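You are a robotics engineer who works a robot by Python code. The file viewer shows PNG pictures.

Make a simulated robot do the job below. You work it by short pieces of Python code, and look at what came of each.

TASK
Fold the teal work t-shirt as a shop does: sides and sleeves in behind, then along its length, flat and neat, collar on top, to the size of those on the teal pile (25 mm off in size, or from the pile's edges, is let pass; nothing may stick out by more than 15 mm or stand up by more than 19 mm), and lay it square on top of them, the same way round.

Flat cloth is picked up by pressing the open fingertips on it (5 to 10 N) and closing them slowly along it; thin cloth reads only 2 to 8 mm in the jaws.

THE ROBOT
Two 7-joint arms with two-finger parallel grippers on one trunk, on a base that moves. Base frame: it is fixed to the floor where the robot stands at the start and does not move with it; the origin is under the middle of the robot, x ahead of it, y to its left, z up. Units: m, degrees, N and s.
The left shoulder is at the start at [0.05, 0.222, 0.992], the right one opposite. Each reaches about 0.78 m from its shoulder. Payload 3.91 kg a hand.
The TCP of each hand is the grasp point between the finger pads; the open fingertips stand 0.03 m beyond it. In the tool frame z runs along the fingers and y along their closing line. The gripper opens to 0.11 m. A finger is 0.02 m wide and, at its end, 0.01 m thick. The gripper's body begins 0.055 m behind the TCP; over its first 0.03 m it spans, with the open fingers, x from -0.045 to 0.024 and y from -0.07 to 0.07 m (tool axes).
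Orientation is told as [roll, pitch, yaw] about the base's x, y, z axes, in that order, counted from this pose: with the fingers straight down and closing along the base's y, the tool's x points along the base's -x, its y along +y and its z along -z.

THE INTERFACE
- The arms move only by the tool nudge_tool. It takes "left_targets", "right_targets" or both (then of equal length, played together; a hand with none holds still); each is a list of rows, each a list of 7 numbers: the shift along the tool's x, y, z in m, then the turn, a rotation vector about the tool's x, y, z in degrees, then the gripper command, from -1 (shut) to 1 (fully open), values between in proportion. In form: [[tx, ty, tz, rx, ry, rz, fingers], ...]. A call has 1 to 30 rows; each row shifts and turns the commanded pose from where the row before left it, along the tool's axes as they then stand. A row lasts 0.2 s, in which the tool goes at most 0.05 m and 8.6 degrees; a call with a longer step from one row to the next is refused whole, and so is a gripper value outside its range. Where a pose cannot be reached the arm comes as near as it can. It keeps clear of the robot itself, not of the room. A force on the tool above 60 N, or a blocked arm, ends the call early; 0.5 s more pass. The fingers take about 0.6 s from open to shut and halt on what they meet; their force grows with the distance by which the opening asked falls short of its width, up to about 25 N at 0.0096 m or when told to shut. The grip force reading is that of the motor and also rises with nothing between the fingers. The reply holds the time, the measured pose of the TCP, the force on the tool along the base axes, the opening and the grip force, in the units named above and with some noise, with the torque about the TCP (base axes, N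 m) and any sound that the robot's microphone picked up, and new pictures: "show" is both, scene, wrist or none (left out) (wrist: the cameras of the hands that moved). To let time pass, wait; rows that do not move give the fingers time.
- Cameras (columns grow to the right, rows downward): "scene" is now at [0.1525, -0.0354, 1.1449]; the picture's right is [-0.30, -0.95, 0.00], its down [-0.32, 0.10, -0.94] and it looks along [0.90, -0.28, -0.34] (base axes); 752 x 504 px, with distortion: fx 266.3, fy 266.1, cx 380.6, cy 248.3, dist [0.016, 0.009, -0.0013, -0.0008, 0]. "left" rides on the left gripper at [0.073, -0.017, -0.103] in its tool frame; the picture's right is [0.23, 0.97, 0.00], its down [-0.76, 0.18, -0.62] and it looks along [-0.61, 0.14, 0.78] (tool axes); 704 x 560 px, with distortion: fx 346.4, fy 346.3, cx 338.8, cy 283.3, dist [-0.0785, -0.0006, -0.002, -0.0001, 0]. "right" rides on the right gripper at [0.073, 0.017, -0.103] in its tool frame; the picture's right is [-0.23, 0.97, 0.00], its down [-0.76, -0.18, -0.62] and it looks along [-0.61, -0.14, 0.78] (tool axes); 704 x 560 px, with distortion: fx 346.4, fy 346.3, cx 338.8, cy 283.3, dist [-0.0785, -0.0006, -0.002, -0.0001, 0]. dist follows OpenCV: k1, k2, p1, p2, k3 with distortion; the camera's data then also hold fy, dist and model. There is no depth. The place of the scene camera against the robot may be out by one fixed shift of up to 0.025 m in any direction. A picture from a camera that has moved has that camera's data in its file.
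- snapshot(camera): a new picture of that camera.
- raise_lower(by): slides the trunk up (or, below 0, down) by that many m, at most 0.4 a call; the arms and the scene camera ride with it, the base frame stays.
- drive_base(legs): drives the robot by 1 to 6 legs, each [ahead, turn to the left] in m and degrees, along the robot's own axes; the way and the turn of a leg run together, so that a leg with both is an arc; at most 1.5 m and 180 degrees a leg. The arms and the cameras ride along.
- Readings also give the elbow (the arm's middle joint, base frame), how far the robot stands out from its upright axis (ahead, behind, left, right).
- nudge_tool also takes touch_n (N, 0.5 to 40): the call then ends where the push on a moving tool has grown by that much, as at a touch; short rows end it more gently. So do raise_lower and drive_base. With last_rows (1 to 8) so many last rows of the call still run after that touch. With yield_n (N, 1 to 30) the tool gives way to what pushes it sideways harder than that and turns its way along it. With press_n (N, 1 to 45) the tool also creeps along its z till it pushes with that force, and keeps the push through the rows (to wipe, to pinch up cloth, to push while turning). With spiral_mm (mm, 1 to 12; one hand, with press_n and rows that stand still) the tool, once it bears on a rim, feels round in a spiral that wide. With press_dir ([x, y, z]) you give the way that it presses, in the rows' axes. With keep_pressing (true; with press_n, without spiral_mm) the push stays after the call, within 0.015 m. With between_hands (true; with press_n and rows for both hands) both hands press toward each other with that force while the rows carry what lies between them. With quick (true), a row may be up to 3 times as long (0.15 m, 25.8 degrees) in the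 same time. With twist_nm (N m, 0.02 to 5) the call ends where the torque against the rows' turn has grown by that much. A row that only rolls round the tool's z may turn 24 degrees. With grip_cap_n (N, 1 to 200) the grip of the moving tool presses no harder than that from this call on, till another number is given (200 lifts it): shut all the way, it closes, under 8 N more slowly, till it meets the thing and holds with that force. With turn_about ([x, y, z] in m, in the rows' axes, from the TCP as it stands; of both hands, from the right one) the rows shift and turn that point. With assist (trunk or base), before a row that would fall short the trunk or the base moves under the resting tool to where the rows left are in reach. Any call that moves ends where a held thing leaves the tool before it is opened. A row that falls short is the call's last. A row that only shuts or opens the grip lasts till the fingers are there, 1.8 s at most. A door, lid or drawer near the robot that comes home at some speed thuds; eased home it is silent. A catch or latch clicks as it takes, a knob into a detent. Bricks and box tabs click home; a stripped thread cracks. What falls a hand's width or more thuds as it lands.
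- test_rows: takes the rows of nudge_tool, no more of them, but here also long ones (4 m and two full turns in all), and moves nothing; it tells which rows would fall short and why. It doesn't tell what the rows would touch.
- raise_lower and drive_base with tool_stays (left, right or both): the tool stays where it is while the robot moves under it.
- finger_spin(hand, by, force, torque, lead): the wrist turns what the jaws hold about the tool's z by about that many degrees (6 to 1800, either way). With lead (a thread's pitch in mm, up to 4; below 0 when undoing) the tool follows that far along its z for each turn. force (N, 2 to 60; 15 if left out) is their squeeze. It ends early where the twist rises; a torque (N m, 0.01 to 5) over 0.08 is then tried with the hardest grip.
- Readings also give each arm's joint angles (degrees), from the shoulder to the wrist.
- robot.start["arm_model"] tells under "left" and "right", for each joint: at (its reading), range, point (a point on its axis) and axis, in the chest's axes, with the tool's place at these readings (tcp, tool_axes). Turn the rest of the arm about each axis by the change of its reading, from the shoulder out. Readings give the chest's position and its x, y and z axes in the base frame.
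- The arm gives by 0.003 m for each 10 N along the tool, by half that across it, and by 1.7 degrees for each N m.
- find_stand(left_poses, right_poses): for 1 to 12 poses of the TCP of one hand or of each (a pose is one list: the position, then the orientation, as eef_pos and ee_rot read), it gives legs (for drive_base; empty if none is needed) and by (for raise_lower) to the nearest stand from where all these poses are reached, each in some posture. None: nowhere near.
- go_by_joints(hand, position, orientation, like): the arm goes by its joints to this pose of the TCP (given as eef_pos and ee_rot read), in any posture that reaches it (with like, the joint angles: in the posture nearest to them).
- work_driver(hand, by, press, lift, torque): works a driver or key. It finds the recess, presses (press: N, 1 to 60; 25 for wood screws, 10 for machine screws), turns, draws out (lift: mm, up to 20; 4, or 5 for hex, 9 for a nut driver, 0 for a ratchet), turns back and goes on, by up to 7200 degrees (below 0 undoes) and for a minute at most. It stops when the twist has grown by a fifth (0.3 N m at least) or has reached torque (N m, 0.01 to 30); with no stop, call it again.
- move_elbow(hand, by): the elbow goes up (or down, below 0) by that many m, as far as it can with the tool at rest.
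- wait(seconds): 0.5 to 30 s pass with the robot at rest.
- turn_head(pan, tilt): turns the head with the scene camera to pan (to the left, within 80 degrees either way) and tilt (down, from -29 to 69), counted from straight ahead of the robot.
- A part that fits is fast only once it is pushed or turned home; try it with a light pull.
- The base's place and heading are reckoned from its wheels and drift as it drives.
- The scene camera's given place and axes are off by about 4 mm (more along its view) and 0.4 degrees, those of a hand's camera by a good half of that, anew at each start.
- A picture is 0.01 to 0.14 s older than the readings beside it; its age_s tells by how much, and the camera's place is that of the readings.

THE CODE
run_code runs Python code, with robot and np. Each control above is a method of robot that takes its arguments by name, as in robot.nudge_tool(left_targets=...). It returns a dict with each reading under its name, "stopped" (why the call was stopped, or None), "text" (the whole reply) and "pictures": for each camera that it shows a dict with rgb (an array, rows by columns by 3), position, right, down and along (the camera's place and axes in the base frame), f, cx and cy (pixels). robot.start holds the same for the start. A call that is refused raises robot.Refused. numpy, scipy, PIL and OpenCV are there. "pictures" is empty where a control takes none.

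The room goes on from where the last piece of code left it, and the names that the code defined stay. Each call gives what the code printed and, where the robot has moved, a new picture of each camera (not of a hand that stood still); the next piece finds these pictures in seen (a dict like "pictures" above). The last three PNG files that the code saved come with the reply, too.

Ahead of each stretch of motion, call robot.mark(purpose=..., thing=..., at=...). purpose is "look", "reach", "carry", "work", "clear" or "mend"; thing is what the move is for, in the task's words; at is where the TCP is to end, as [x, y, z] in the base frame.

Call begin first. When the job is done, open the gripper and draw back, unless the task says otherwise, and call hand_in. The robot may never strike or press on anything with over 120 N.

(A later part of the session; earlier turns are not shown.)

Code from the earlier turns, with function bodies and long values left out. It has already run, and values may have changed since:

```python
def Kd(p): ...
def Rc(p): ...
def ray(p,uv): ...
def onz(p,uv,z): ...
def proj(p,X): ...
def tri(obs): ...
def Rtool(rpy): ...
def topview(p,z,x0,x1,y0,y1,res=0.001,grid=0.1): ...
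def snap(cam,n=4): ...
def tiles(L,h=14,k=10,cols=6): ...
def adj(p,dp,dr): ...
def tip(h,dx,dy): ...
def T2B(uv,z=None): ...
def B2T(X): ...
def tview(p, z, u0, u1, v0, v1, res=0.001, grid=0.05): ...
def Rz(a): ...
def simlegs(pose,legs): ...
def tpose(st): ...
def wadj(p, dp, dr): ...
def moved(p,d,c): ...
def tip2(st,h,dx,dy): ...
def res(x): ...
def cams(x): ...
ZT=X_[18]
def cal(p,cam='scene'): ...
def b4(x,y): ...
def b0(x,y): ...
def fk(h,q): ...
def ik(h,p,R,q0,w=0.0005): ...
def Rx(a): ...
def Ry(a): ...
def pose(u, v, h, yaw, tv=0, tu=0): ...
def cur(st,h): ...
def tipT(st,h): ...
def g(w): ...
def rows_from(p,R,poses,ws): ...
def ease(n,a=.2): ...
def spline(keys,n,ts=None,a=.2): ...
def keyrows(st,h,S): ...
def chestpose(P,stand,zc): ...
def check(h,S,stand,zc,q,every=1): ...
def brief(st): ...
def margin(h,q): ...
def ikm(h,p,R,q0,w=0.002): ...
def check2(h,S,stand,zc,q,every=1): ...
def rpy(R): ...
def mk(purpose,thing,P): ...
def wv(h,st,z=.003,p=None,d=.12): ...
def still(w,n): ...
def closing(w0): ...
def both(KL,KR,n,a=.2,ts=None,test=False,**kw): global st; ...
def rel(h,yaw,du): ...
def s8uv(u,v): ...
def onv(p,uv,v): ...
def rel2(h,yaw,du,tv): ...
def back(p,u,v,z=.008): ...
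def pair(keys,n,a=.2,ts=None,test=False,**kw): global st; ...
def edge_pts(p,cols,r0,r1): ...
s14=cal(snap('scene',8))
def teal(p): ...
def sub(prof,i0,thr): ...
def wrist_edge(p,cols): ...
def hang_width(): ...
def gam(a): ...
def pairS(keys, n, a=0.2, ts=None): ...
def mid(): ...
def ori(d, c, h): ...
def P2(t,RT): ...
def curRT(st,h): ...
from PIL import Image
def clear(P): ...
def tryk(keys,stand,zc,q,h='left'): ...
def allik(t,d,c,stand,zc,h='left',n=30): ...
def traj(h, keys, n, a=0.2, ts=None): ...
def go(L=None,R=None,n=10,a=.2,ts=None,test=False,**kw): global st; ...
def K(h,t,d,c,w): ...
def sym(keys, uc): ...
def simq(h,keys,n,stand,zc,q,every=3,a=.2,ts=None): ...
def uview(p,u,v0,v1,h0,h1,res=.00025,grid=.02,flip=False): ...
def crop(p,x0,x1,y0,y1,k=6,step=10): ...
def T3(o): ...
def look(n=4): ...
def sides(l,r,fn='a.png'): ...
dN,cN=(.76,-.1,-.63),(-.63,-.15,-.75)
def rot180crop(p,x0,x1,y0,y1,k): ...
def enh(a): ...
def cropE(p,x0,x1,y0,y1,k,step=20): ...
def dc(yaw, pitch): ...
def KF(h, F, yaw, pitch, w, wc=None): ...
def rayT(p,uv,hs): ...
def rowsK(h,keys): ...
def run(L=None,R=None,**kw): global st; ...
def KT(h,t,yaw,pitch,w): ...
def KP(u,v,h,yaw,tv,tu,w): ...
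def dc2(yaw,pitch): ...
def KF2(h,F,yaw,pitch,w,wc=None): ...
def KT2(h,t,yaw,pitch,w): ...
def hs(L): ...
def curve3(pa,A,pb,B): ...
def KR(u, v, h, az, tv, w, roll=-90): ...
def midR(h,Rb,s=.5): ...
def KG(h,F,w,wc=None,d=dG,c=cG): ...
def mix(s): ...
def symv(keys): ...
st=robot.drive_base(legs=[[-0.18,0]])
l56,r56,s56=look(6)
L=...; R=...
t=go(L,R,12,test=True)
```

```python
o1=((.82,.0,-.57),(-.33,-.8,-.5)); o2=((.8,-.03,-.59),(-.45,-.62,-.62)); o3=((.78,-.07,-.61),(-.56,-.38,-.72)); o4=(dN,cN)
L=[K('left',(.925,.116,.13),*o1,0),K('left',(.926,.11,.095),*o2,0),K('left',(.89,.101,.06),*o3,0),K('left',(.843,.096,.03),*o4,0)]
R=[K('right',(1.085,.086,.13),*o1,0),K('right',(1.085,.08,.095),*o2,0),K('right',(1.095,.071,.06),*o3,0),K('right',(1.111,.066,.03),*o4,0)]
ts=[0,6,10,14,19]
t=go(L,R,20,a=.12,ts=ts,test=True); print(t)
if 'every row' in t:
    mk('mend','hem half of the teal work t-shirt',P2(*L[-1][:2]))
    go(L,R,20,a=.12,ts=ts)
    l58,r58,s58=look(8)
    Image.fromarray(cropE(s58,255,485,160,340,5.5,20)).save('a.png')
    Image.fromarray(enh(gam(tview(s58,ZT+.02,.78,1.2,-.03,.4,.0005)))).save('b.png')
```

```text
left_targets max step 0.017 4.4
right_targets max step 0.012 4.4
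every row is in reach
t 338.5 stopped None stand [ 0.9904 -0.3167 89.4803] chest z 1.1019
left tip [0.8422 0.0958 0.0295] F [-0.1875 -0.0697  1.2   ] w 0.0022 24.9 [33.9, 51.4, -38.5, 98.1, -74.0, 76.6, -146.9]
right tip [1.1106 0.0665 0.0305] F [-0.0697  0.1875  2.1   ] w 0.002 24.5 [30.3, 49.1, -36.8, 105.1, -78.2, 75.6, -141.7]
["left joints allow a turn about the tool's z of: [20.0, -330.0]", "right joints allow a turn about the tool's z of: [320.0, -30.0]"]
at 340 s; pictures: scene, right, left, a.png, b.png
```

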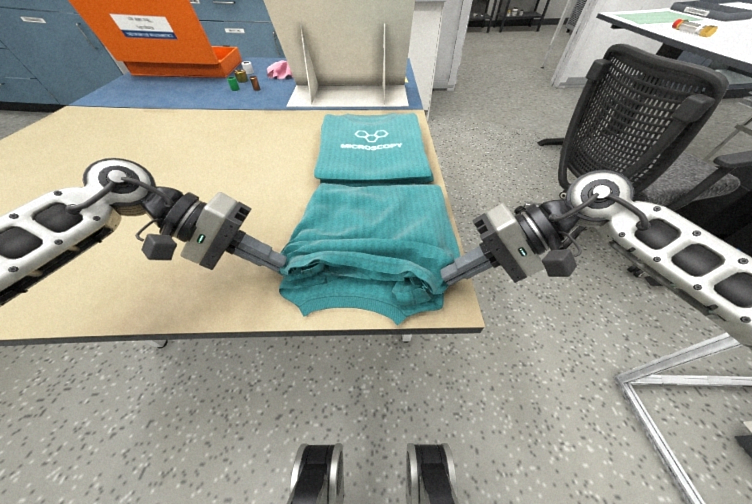

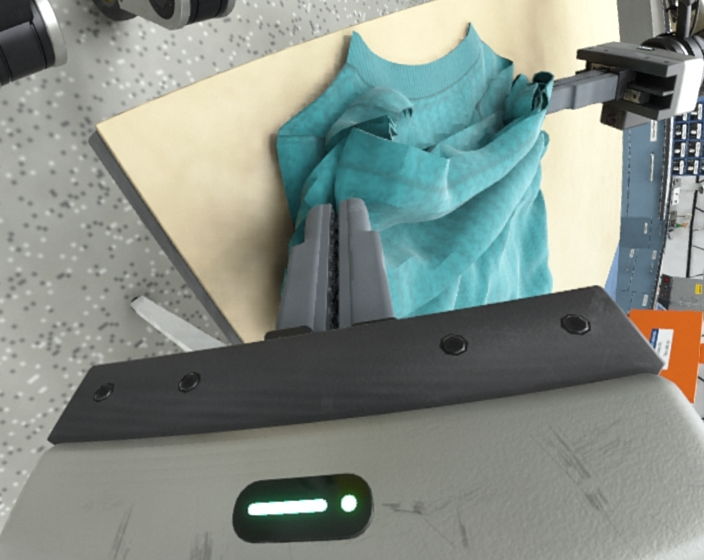

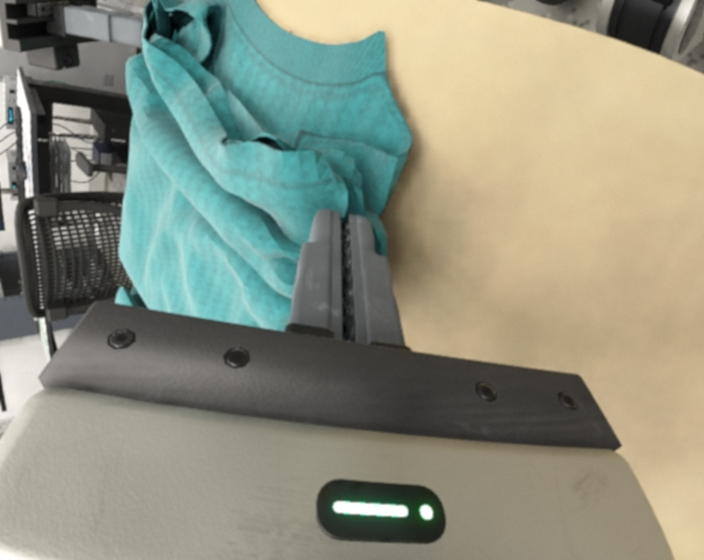

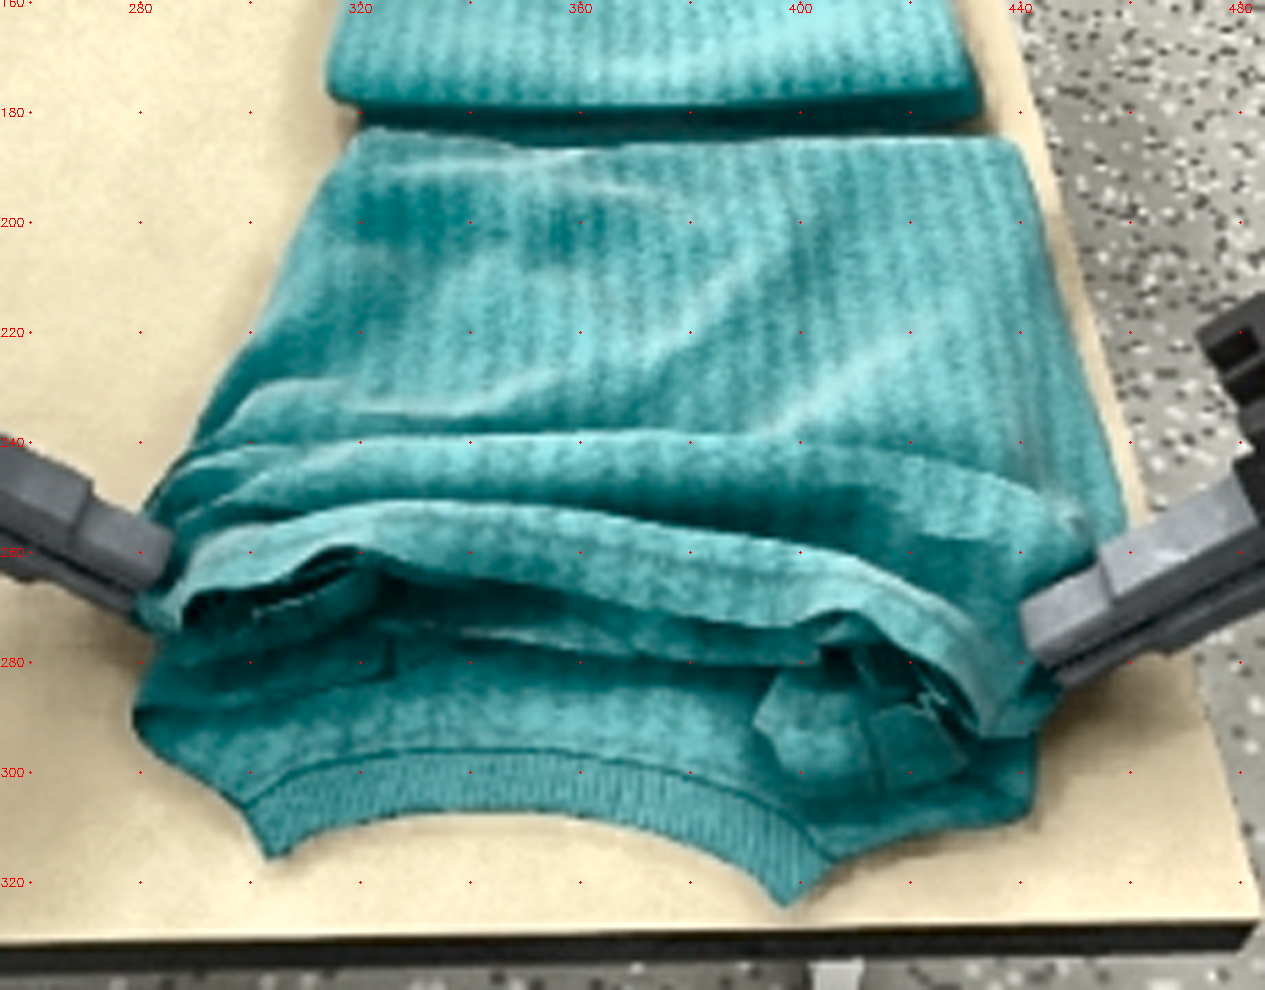

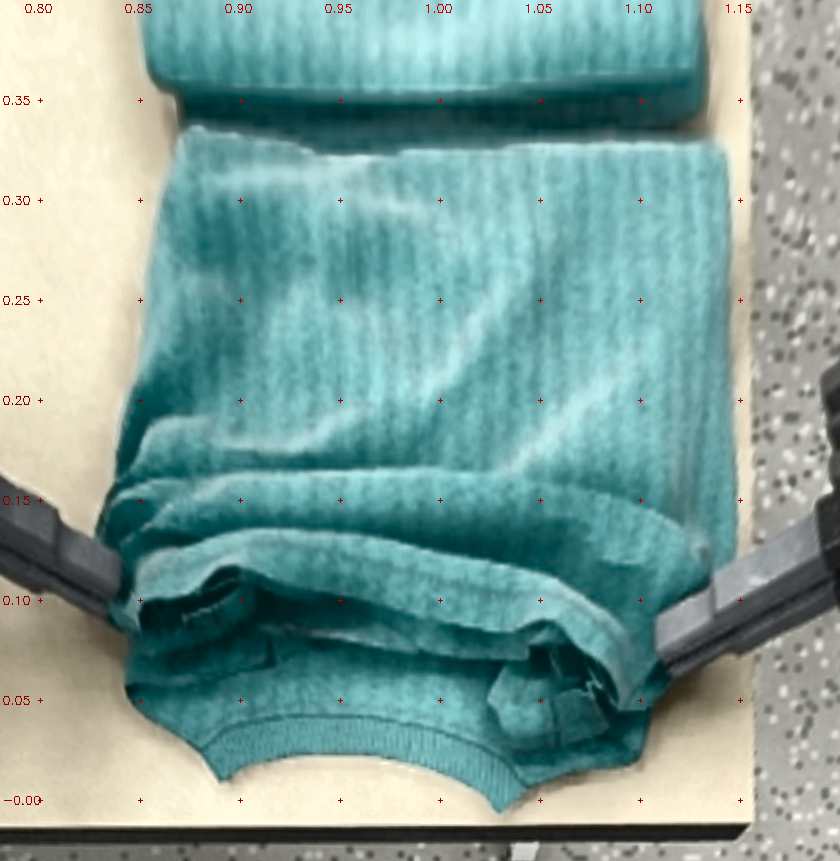

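```python
L=[KT('left',(.858,.095,.03),-7,45,0),KT('left',(.868,.094,.0155),-7,50,0)]
R=[KT('right',(1.096,.066,.03),-7,45,0),KT('right',(1.087,.066,.0155),-7,50,0)]
print(clear(P2(*L[-1][:2])))
mk('mend','teal work t-shirt',P2(*L[-1][:2]))
go(L,R,6,ts=[0,1,2.3])
l59,r59,s59=look(4)
Image.fromarray(hs([cropE(l59,200,480,60,350,2.6),cropE(r59,200,480,60,350,2.6)])).save('a.png')
```

```text
(np.float64(0.036), np.float64(0.092))
t 341.6 stopped None stand [ 0.9904 -0.3167 89.4803] chest z 1.1021
left tip [0.8676 0.0948 0.0184] F [-1.7918 -0.3456  7.5   ] w 0.0022 25.2 [38.5, 48.0, -43.8, 103.3, -86.7, 77.0, -148.2]
right tip [1.0873 0.0658 0.0181] F [ 1.6151 -0.0401  6.9   ] w 0.002 24.7 [35.9, 45.1, -43.4, 109.4, -91.5, 77.8, -142.3]
["left joints allow a turn about the tool's z of: [20.0, -320.0]", "right joints allow a turn about the tool's z of: [310.0, -30.0]"]
at 342 s; pictures: scene, right, left, a.png
```

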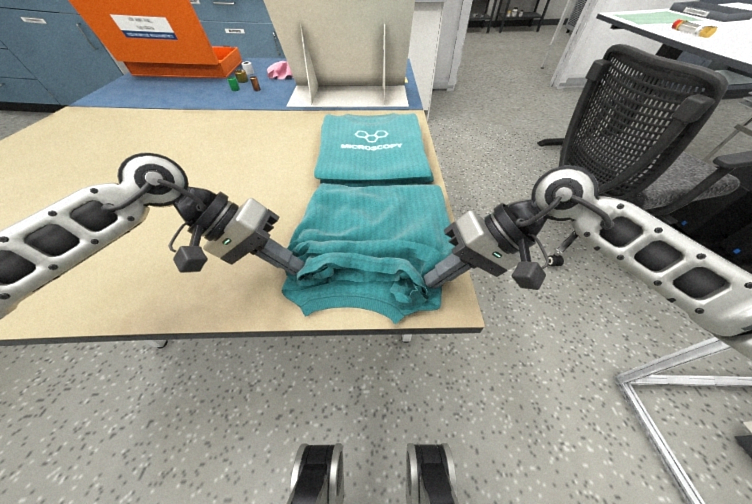

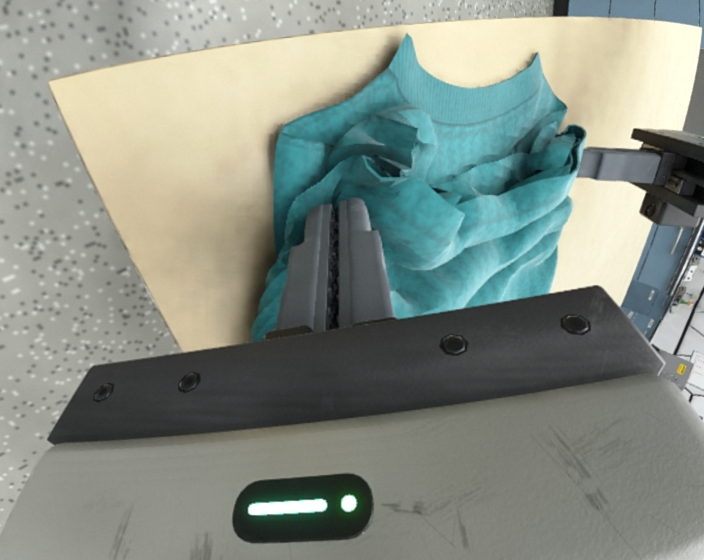

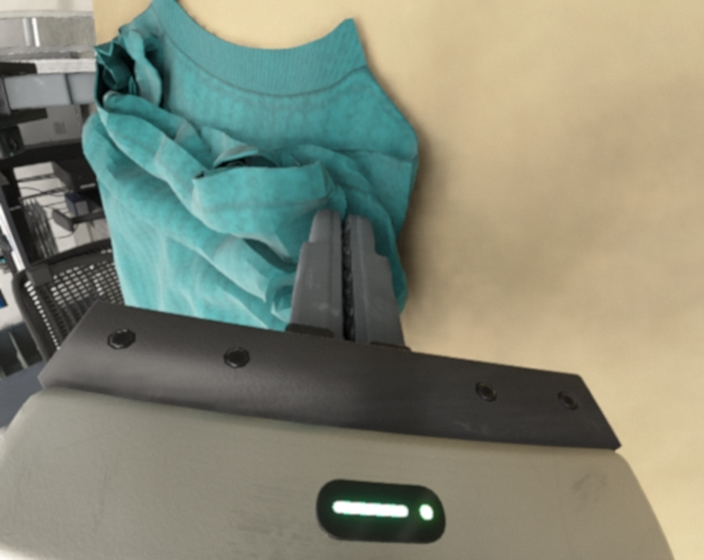

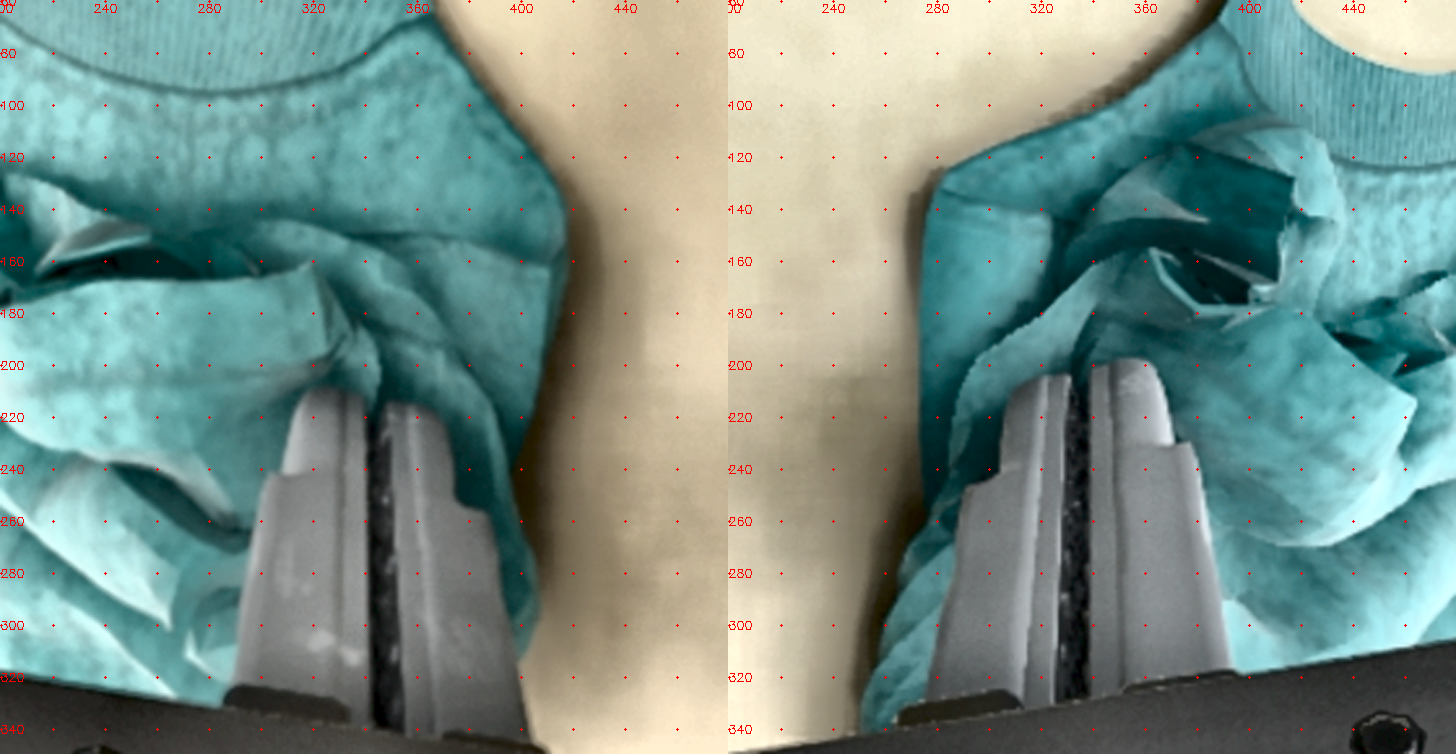

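```python
import inspect
l60,r60,s60=look(60)
```

```text
at 342 s; pictures: none, as the robot has not moved
```

```python
Image.fromarray(gam(s60['rgb'])).resize((1504,1008),Image.BICUBIC).save('a.png')
Image.fromarray(np.hstack([gam(l60['rgb']),gam(r60['rgb'])])).save('b.png')
Image.fromarray(gam(tview(s60,ZT+0.02,0.72,1.25,-0.1,0.78,res=0.0008))).save('c.png')
brief(st)
```

```text
t 341.6 stopped None stand [ 0.9904 -0.3167 89.4803] chest z 1.1021
left tip [0.8676 0.0948 0.0184] F [-1.7918 -0.3456  7.5   ] w 0.0022 25.2 [38.5, 48.0, -43.8, 103.3, -86.7, 77.0, -148.2]
right tip [1.0873 0.0658 0.0181] F [ 1.6151 -0.0401  6.9   ] w 0.002 24.7 [35.9, 45.1, -43.4, 109.4, -91.5, 77.8, -142.3]
["left joints allow a turn about the tool's z of: [20.0, -320.0]", "right joints allow a turn about the tool's z of: [310.0, -30.0]"]
at 342 s; pictures: a.png, b.png, c.png
```

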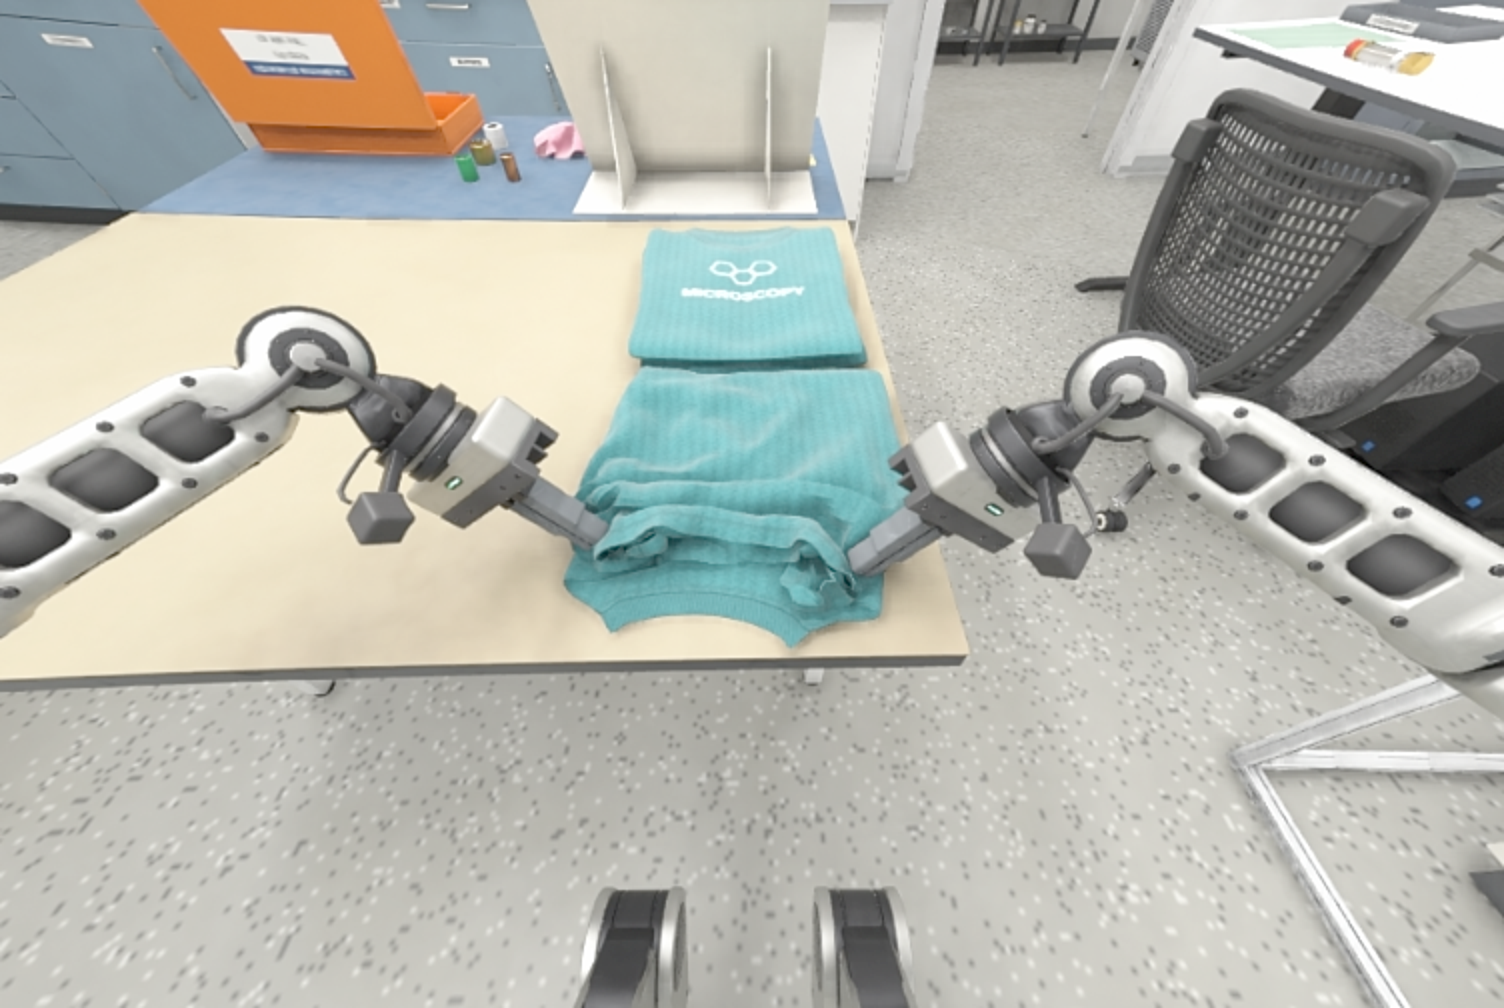

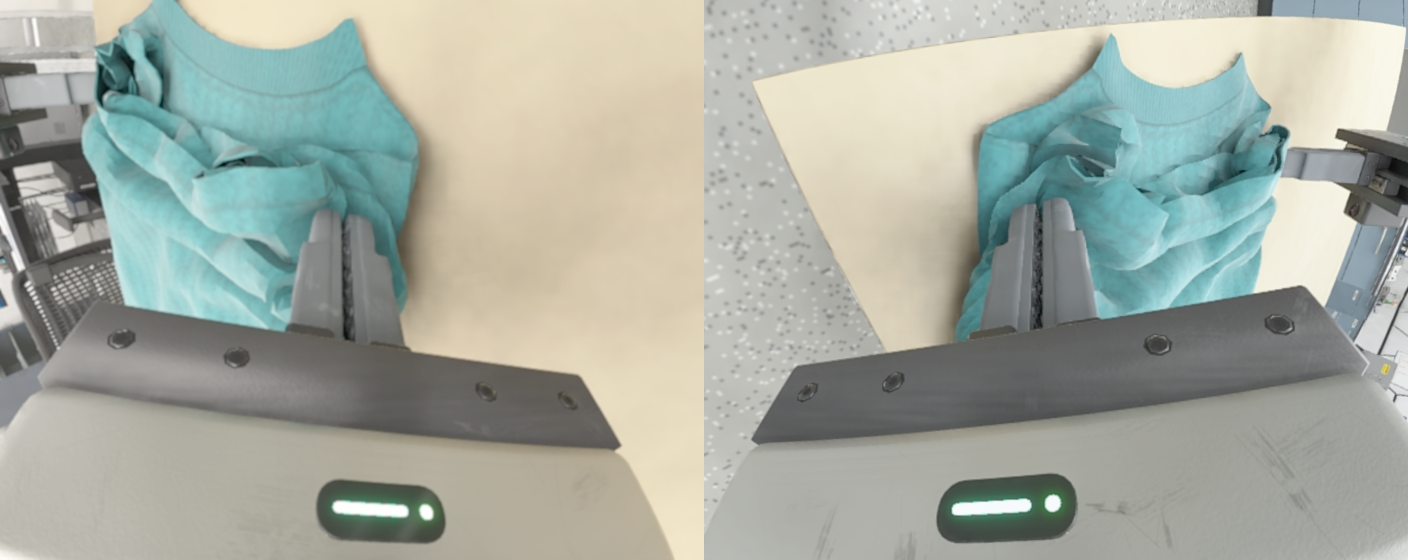

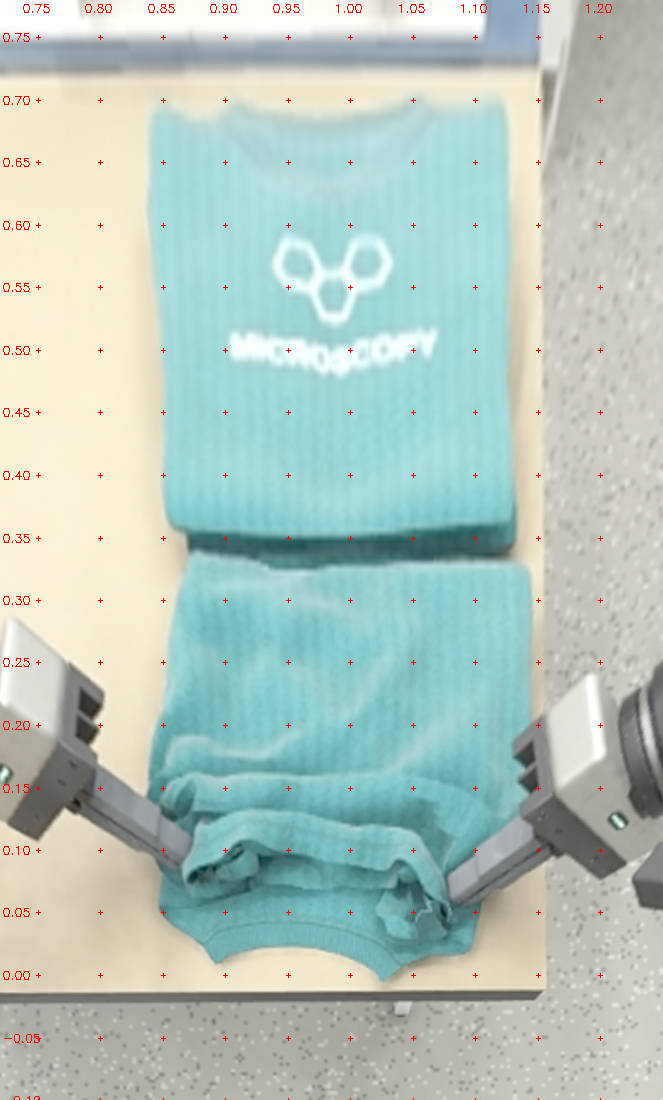

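```python
ims=[gam(tview(p,ZT+0.038,0.78,1.2,0.28,0.78,res=0.0008)) for p in (s14,s58,s60)]
Image.fromarray(np.hstack(ims)).save('a.png')
ims=[gam(tview(p,ZT+0.0,0.78,1.22,-0.05,0.82,res=0.001)) for p in (s14,s58,s60)]
Image.fromarray(np.hstack(ims)).save('b.png')
for p in (s14,s58,s60): print(B2T(p['position'])-[0,0,ZT])
```

```text
[1.001  0.0018 0.5197]
[ 1.0024 -0.1728  0.3901]
[ 1.0025 -0.1735  0.3904]
at 342 s; pictures: a.png, b.png
```

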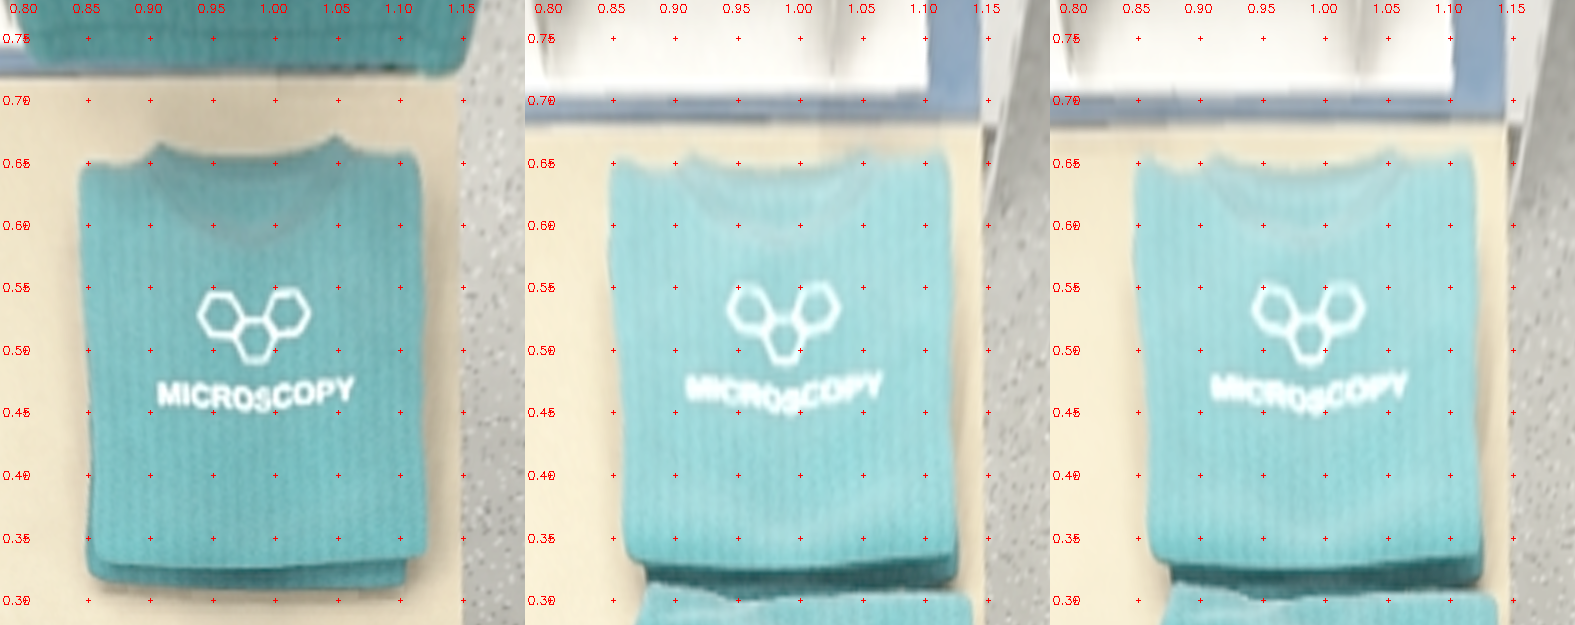

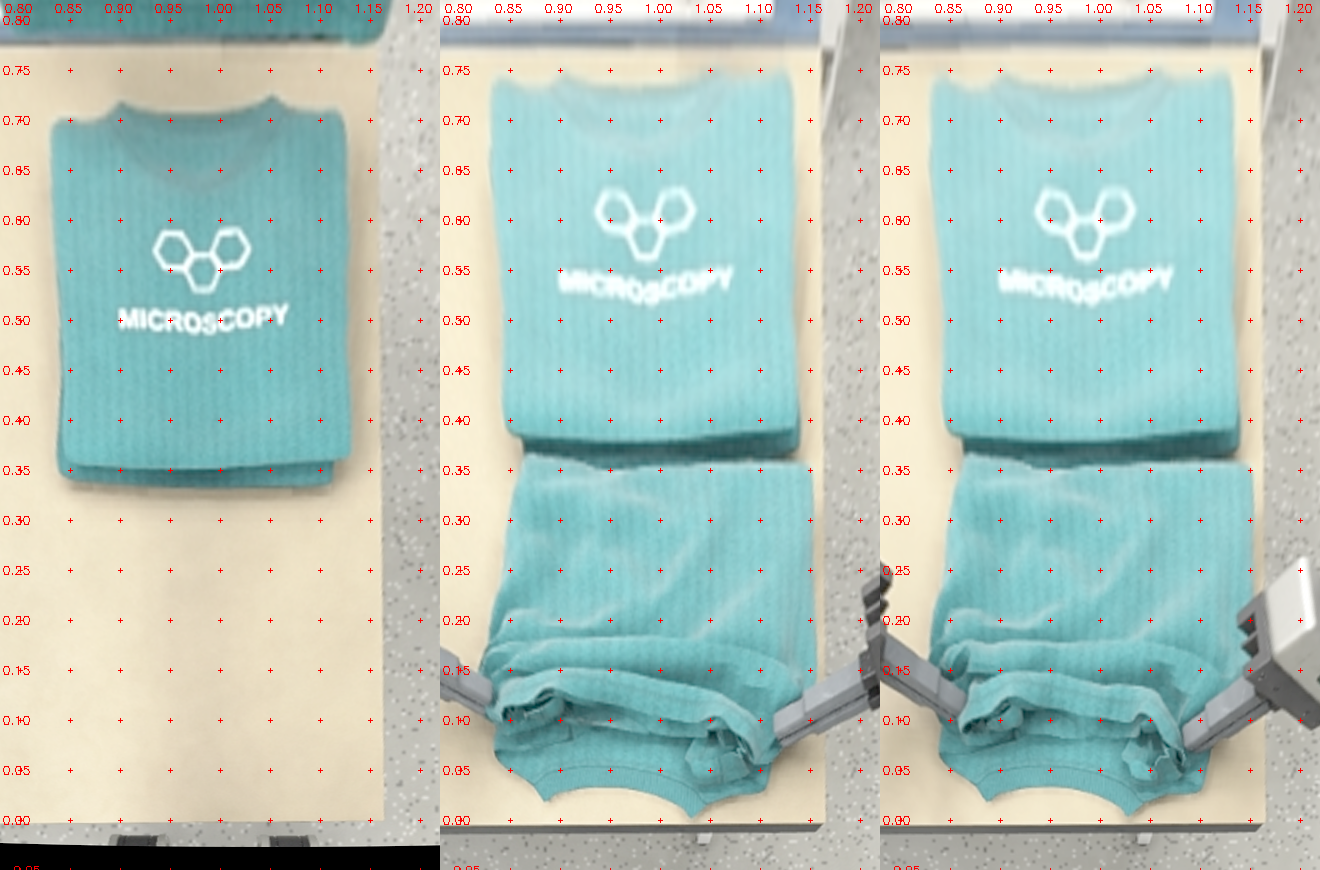

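```python
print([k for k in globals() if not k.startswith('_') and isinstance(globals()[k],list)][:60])
try:
    for k in L: print(np.round(k[0],3),np.round(k[1][:,2],2),np.round(k[1][:,1],2),k[2])
except Exception as e: print(e)
L=[KT('left',(0.884,0.016,0.0163),-7,50,0)]; R=[KT('right',(1.106,0.016,0.0163),-7,50,0)]
print(go(L,R,n=12,test=True))
mk('mend','teal work t-shirt',P2(*L[-1][:2]))
go(L,R,n=12,a=.3)
l61,r61,s61=look(4)
Image.fromarray(np.hstack([gam(l61['rgb']),gam(r61['rgb'])])).save('b.png')
Image.fromarray(gam(tview(s61,ZT+0.01,0.72,1.25,-0.12,0.45,res=0.0006))).save('c.png')
```

```text
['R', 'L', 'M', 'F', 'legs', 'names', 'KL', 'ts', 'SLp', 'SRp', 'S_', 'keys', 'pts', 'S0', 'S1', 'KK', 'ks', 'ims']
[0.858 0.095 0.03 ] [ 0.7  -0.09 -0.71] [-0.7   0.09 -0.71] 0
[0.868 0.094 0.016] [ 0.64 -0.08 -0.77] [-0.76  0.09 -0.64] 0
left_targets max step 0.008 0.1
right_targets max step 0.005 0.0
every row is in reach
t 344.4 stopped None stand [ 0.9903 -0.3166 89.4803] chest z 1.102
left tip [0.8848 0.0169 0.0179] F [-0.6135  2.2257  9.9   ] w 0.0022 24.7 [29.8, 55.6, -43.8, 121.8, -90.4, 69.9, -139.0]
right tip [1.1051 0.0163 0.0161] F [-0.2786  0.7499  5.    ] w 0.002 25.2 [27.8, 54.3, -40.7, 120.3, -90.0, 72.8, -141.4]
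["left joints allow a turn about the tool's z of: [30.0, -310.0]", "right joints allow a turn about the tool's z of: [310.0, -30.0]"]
at 345 s; pictures: scene, right, left, b.png, c.png
```

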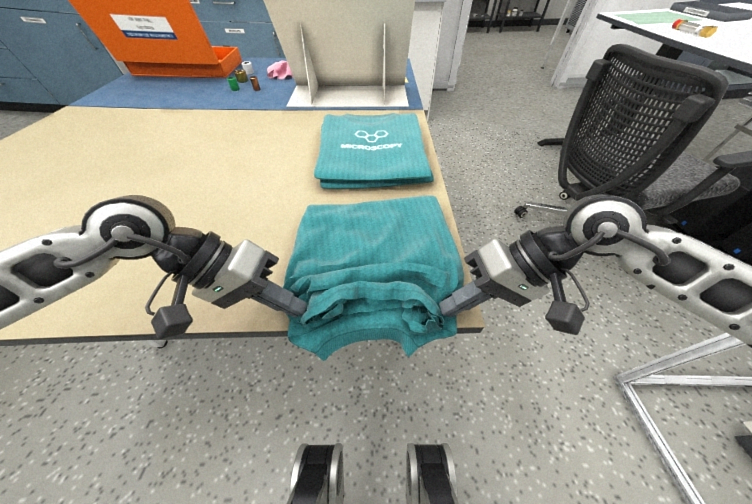

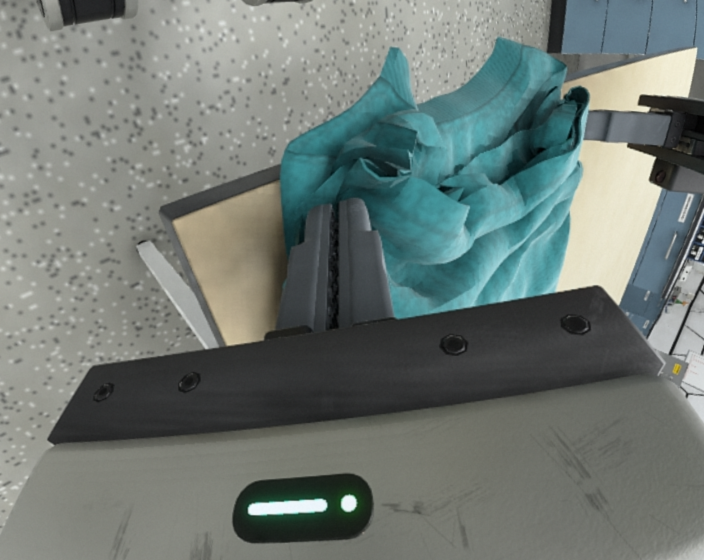

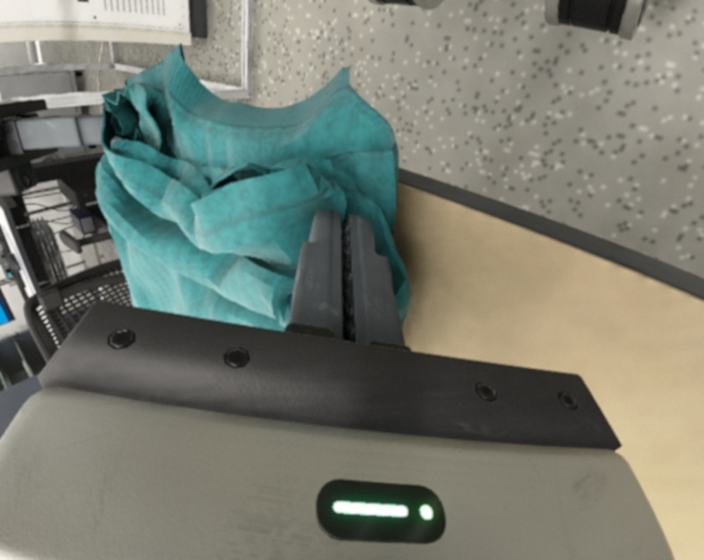

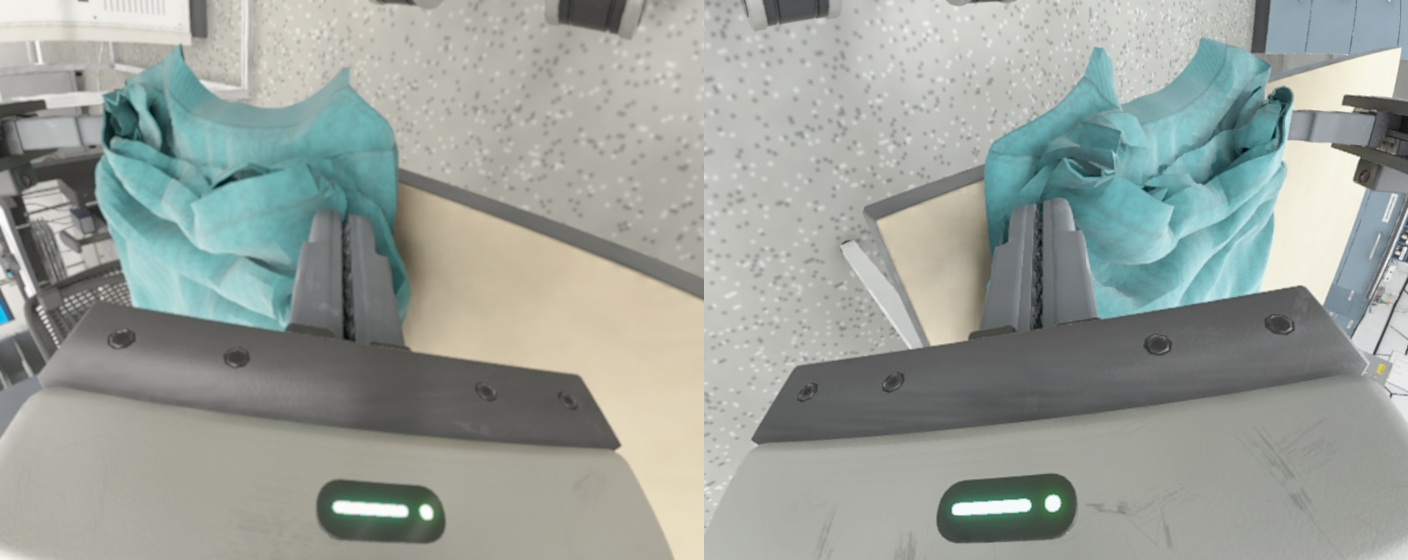

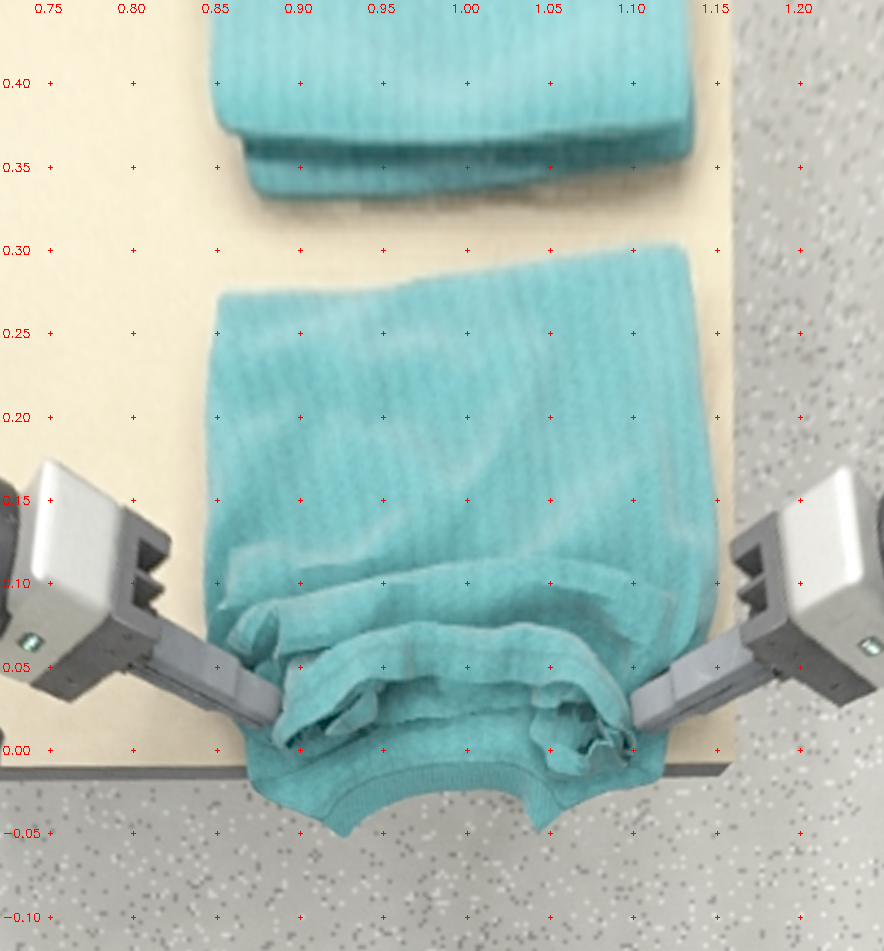

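```python
uc=0.993
kN=((.76,-.1,-.63),(-.63,-.15,-.75)); k1=((.8,0,-.58),(-.4,-.7,-.55)); k2=((.85,.15,-.48),(-.05,-.95,-.3)); kA=((.85,.3,-.4),(.3,-.95,0))
keys=[(0.118,0.025,0.06,*kN,0),(0.132,0.085,0.135,*k1,0),(0.135,0.17,0.22,*k2,0),(0.135,0.255,0.285,(.85,.25,-.43),(.2,-.95,-.1),0),(0.135,0.31,0.292,*kA,0)]
L,R=sym(keys,uc)
print(go(L,R,n=22,test=True))
```

```text
left_targets max step 0.028 7.3
right_targets max step 0.028 7.3
every row is in reach
at 345 s; pictures: scene
```

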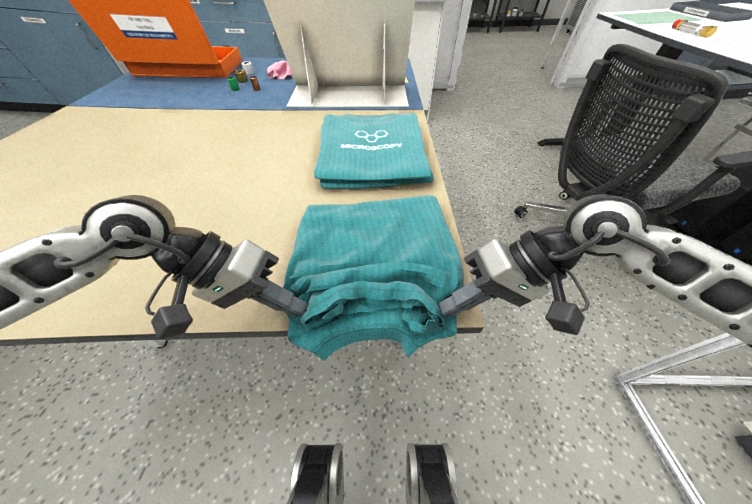

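```python
mk('mend','teal work t-shirt',P2(*L[-1][:2]))
go(L,R,n=22)
l62,r62,s62=look(4)
Image.fromarray(gam(s62['rgb'][40:400,180:570])).resize((1170,1080),Image.BICUBIC).save('a.png')
Image.fromarray(np.hstack([gam(l62['rgb']),gam(r62['rgb'])])).save('b.png')
Image.fromarray(gam(tview(s62,ZT+0.01,0.72,1.25,-0.12,0.45,res=0.0006))).save('c.png')
```

```text
t 349.4 stopped None stand [ 0.9904 -0.3167 89.4803] chest z 1.1019
left tip [0.8609 0.3124 0.2839] F [-1.7007 -1.1652  1.2   ] w 0.0022 25.0 [75.9, 33.2, -42.2, 61.3, -71.8, 74.2, -49.9]
right tip [1.1277 0.31   0.2888] F [ 2.6087 -0.4176  1.3   ] w 0.002 24.7 [75.9, 31.9, -40.3, 60.1, -72.8, 75.6, -50.9]
["left joints allow a turn about the tool's z of: [120.0, -230.0]", "right joints allow a turn about the tool's z of: [230.0, -120.0]"]
at 350 s; pictures: scene, right, left, a.png, b.png, c.png
```

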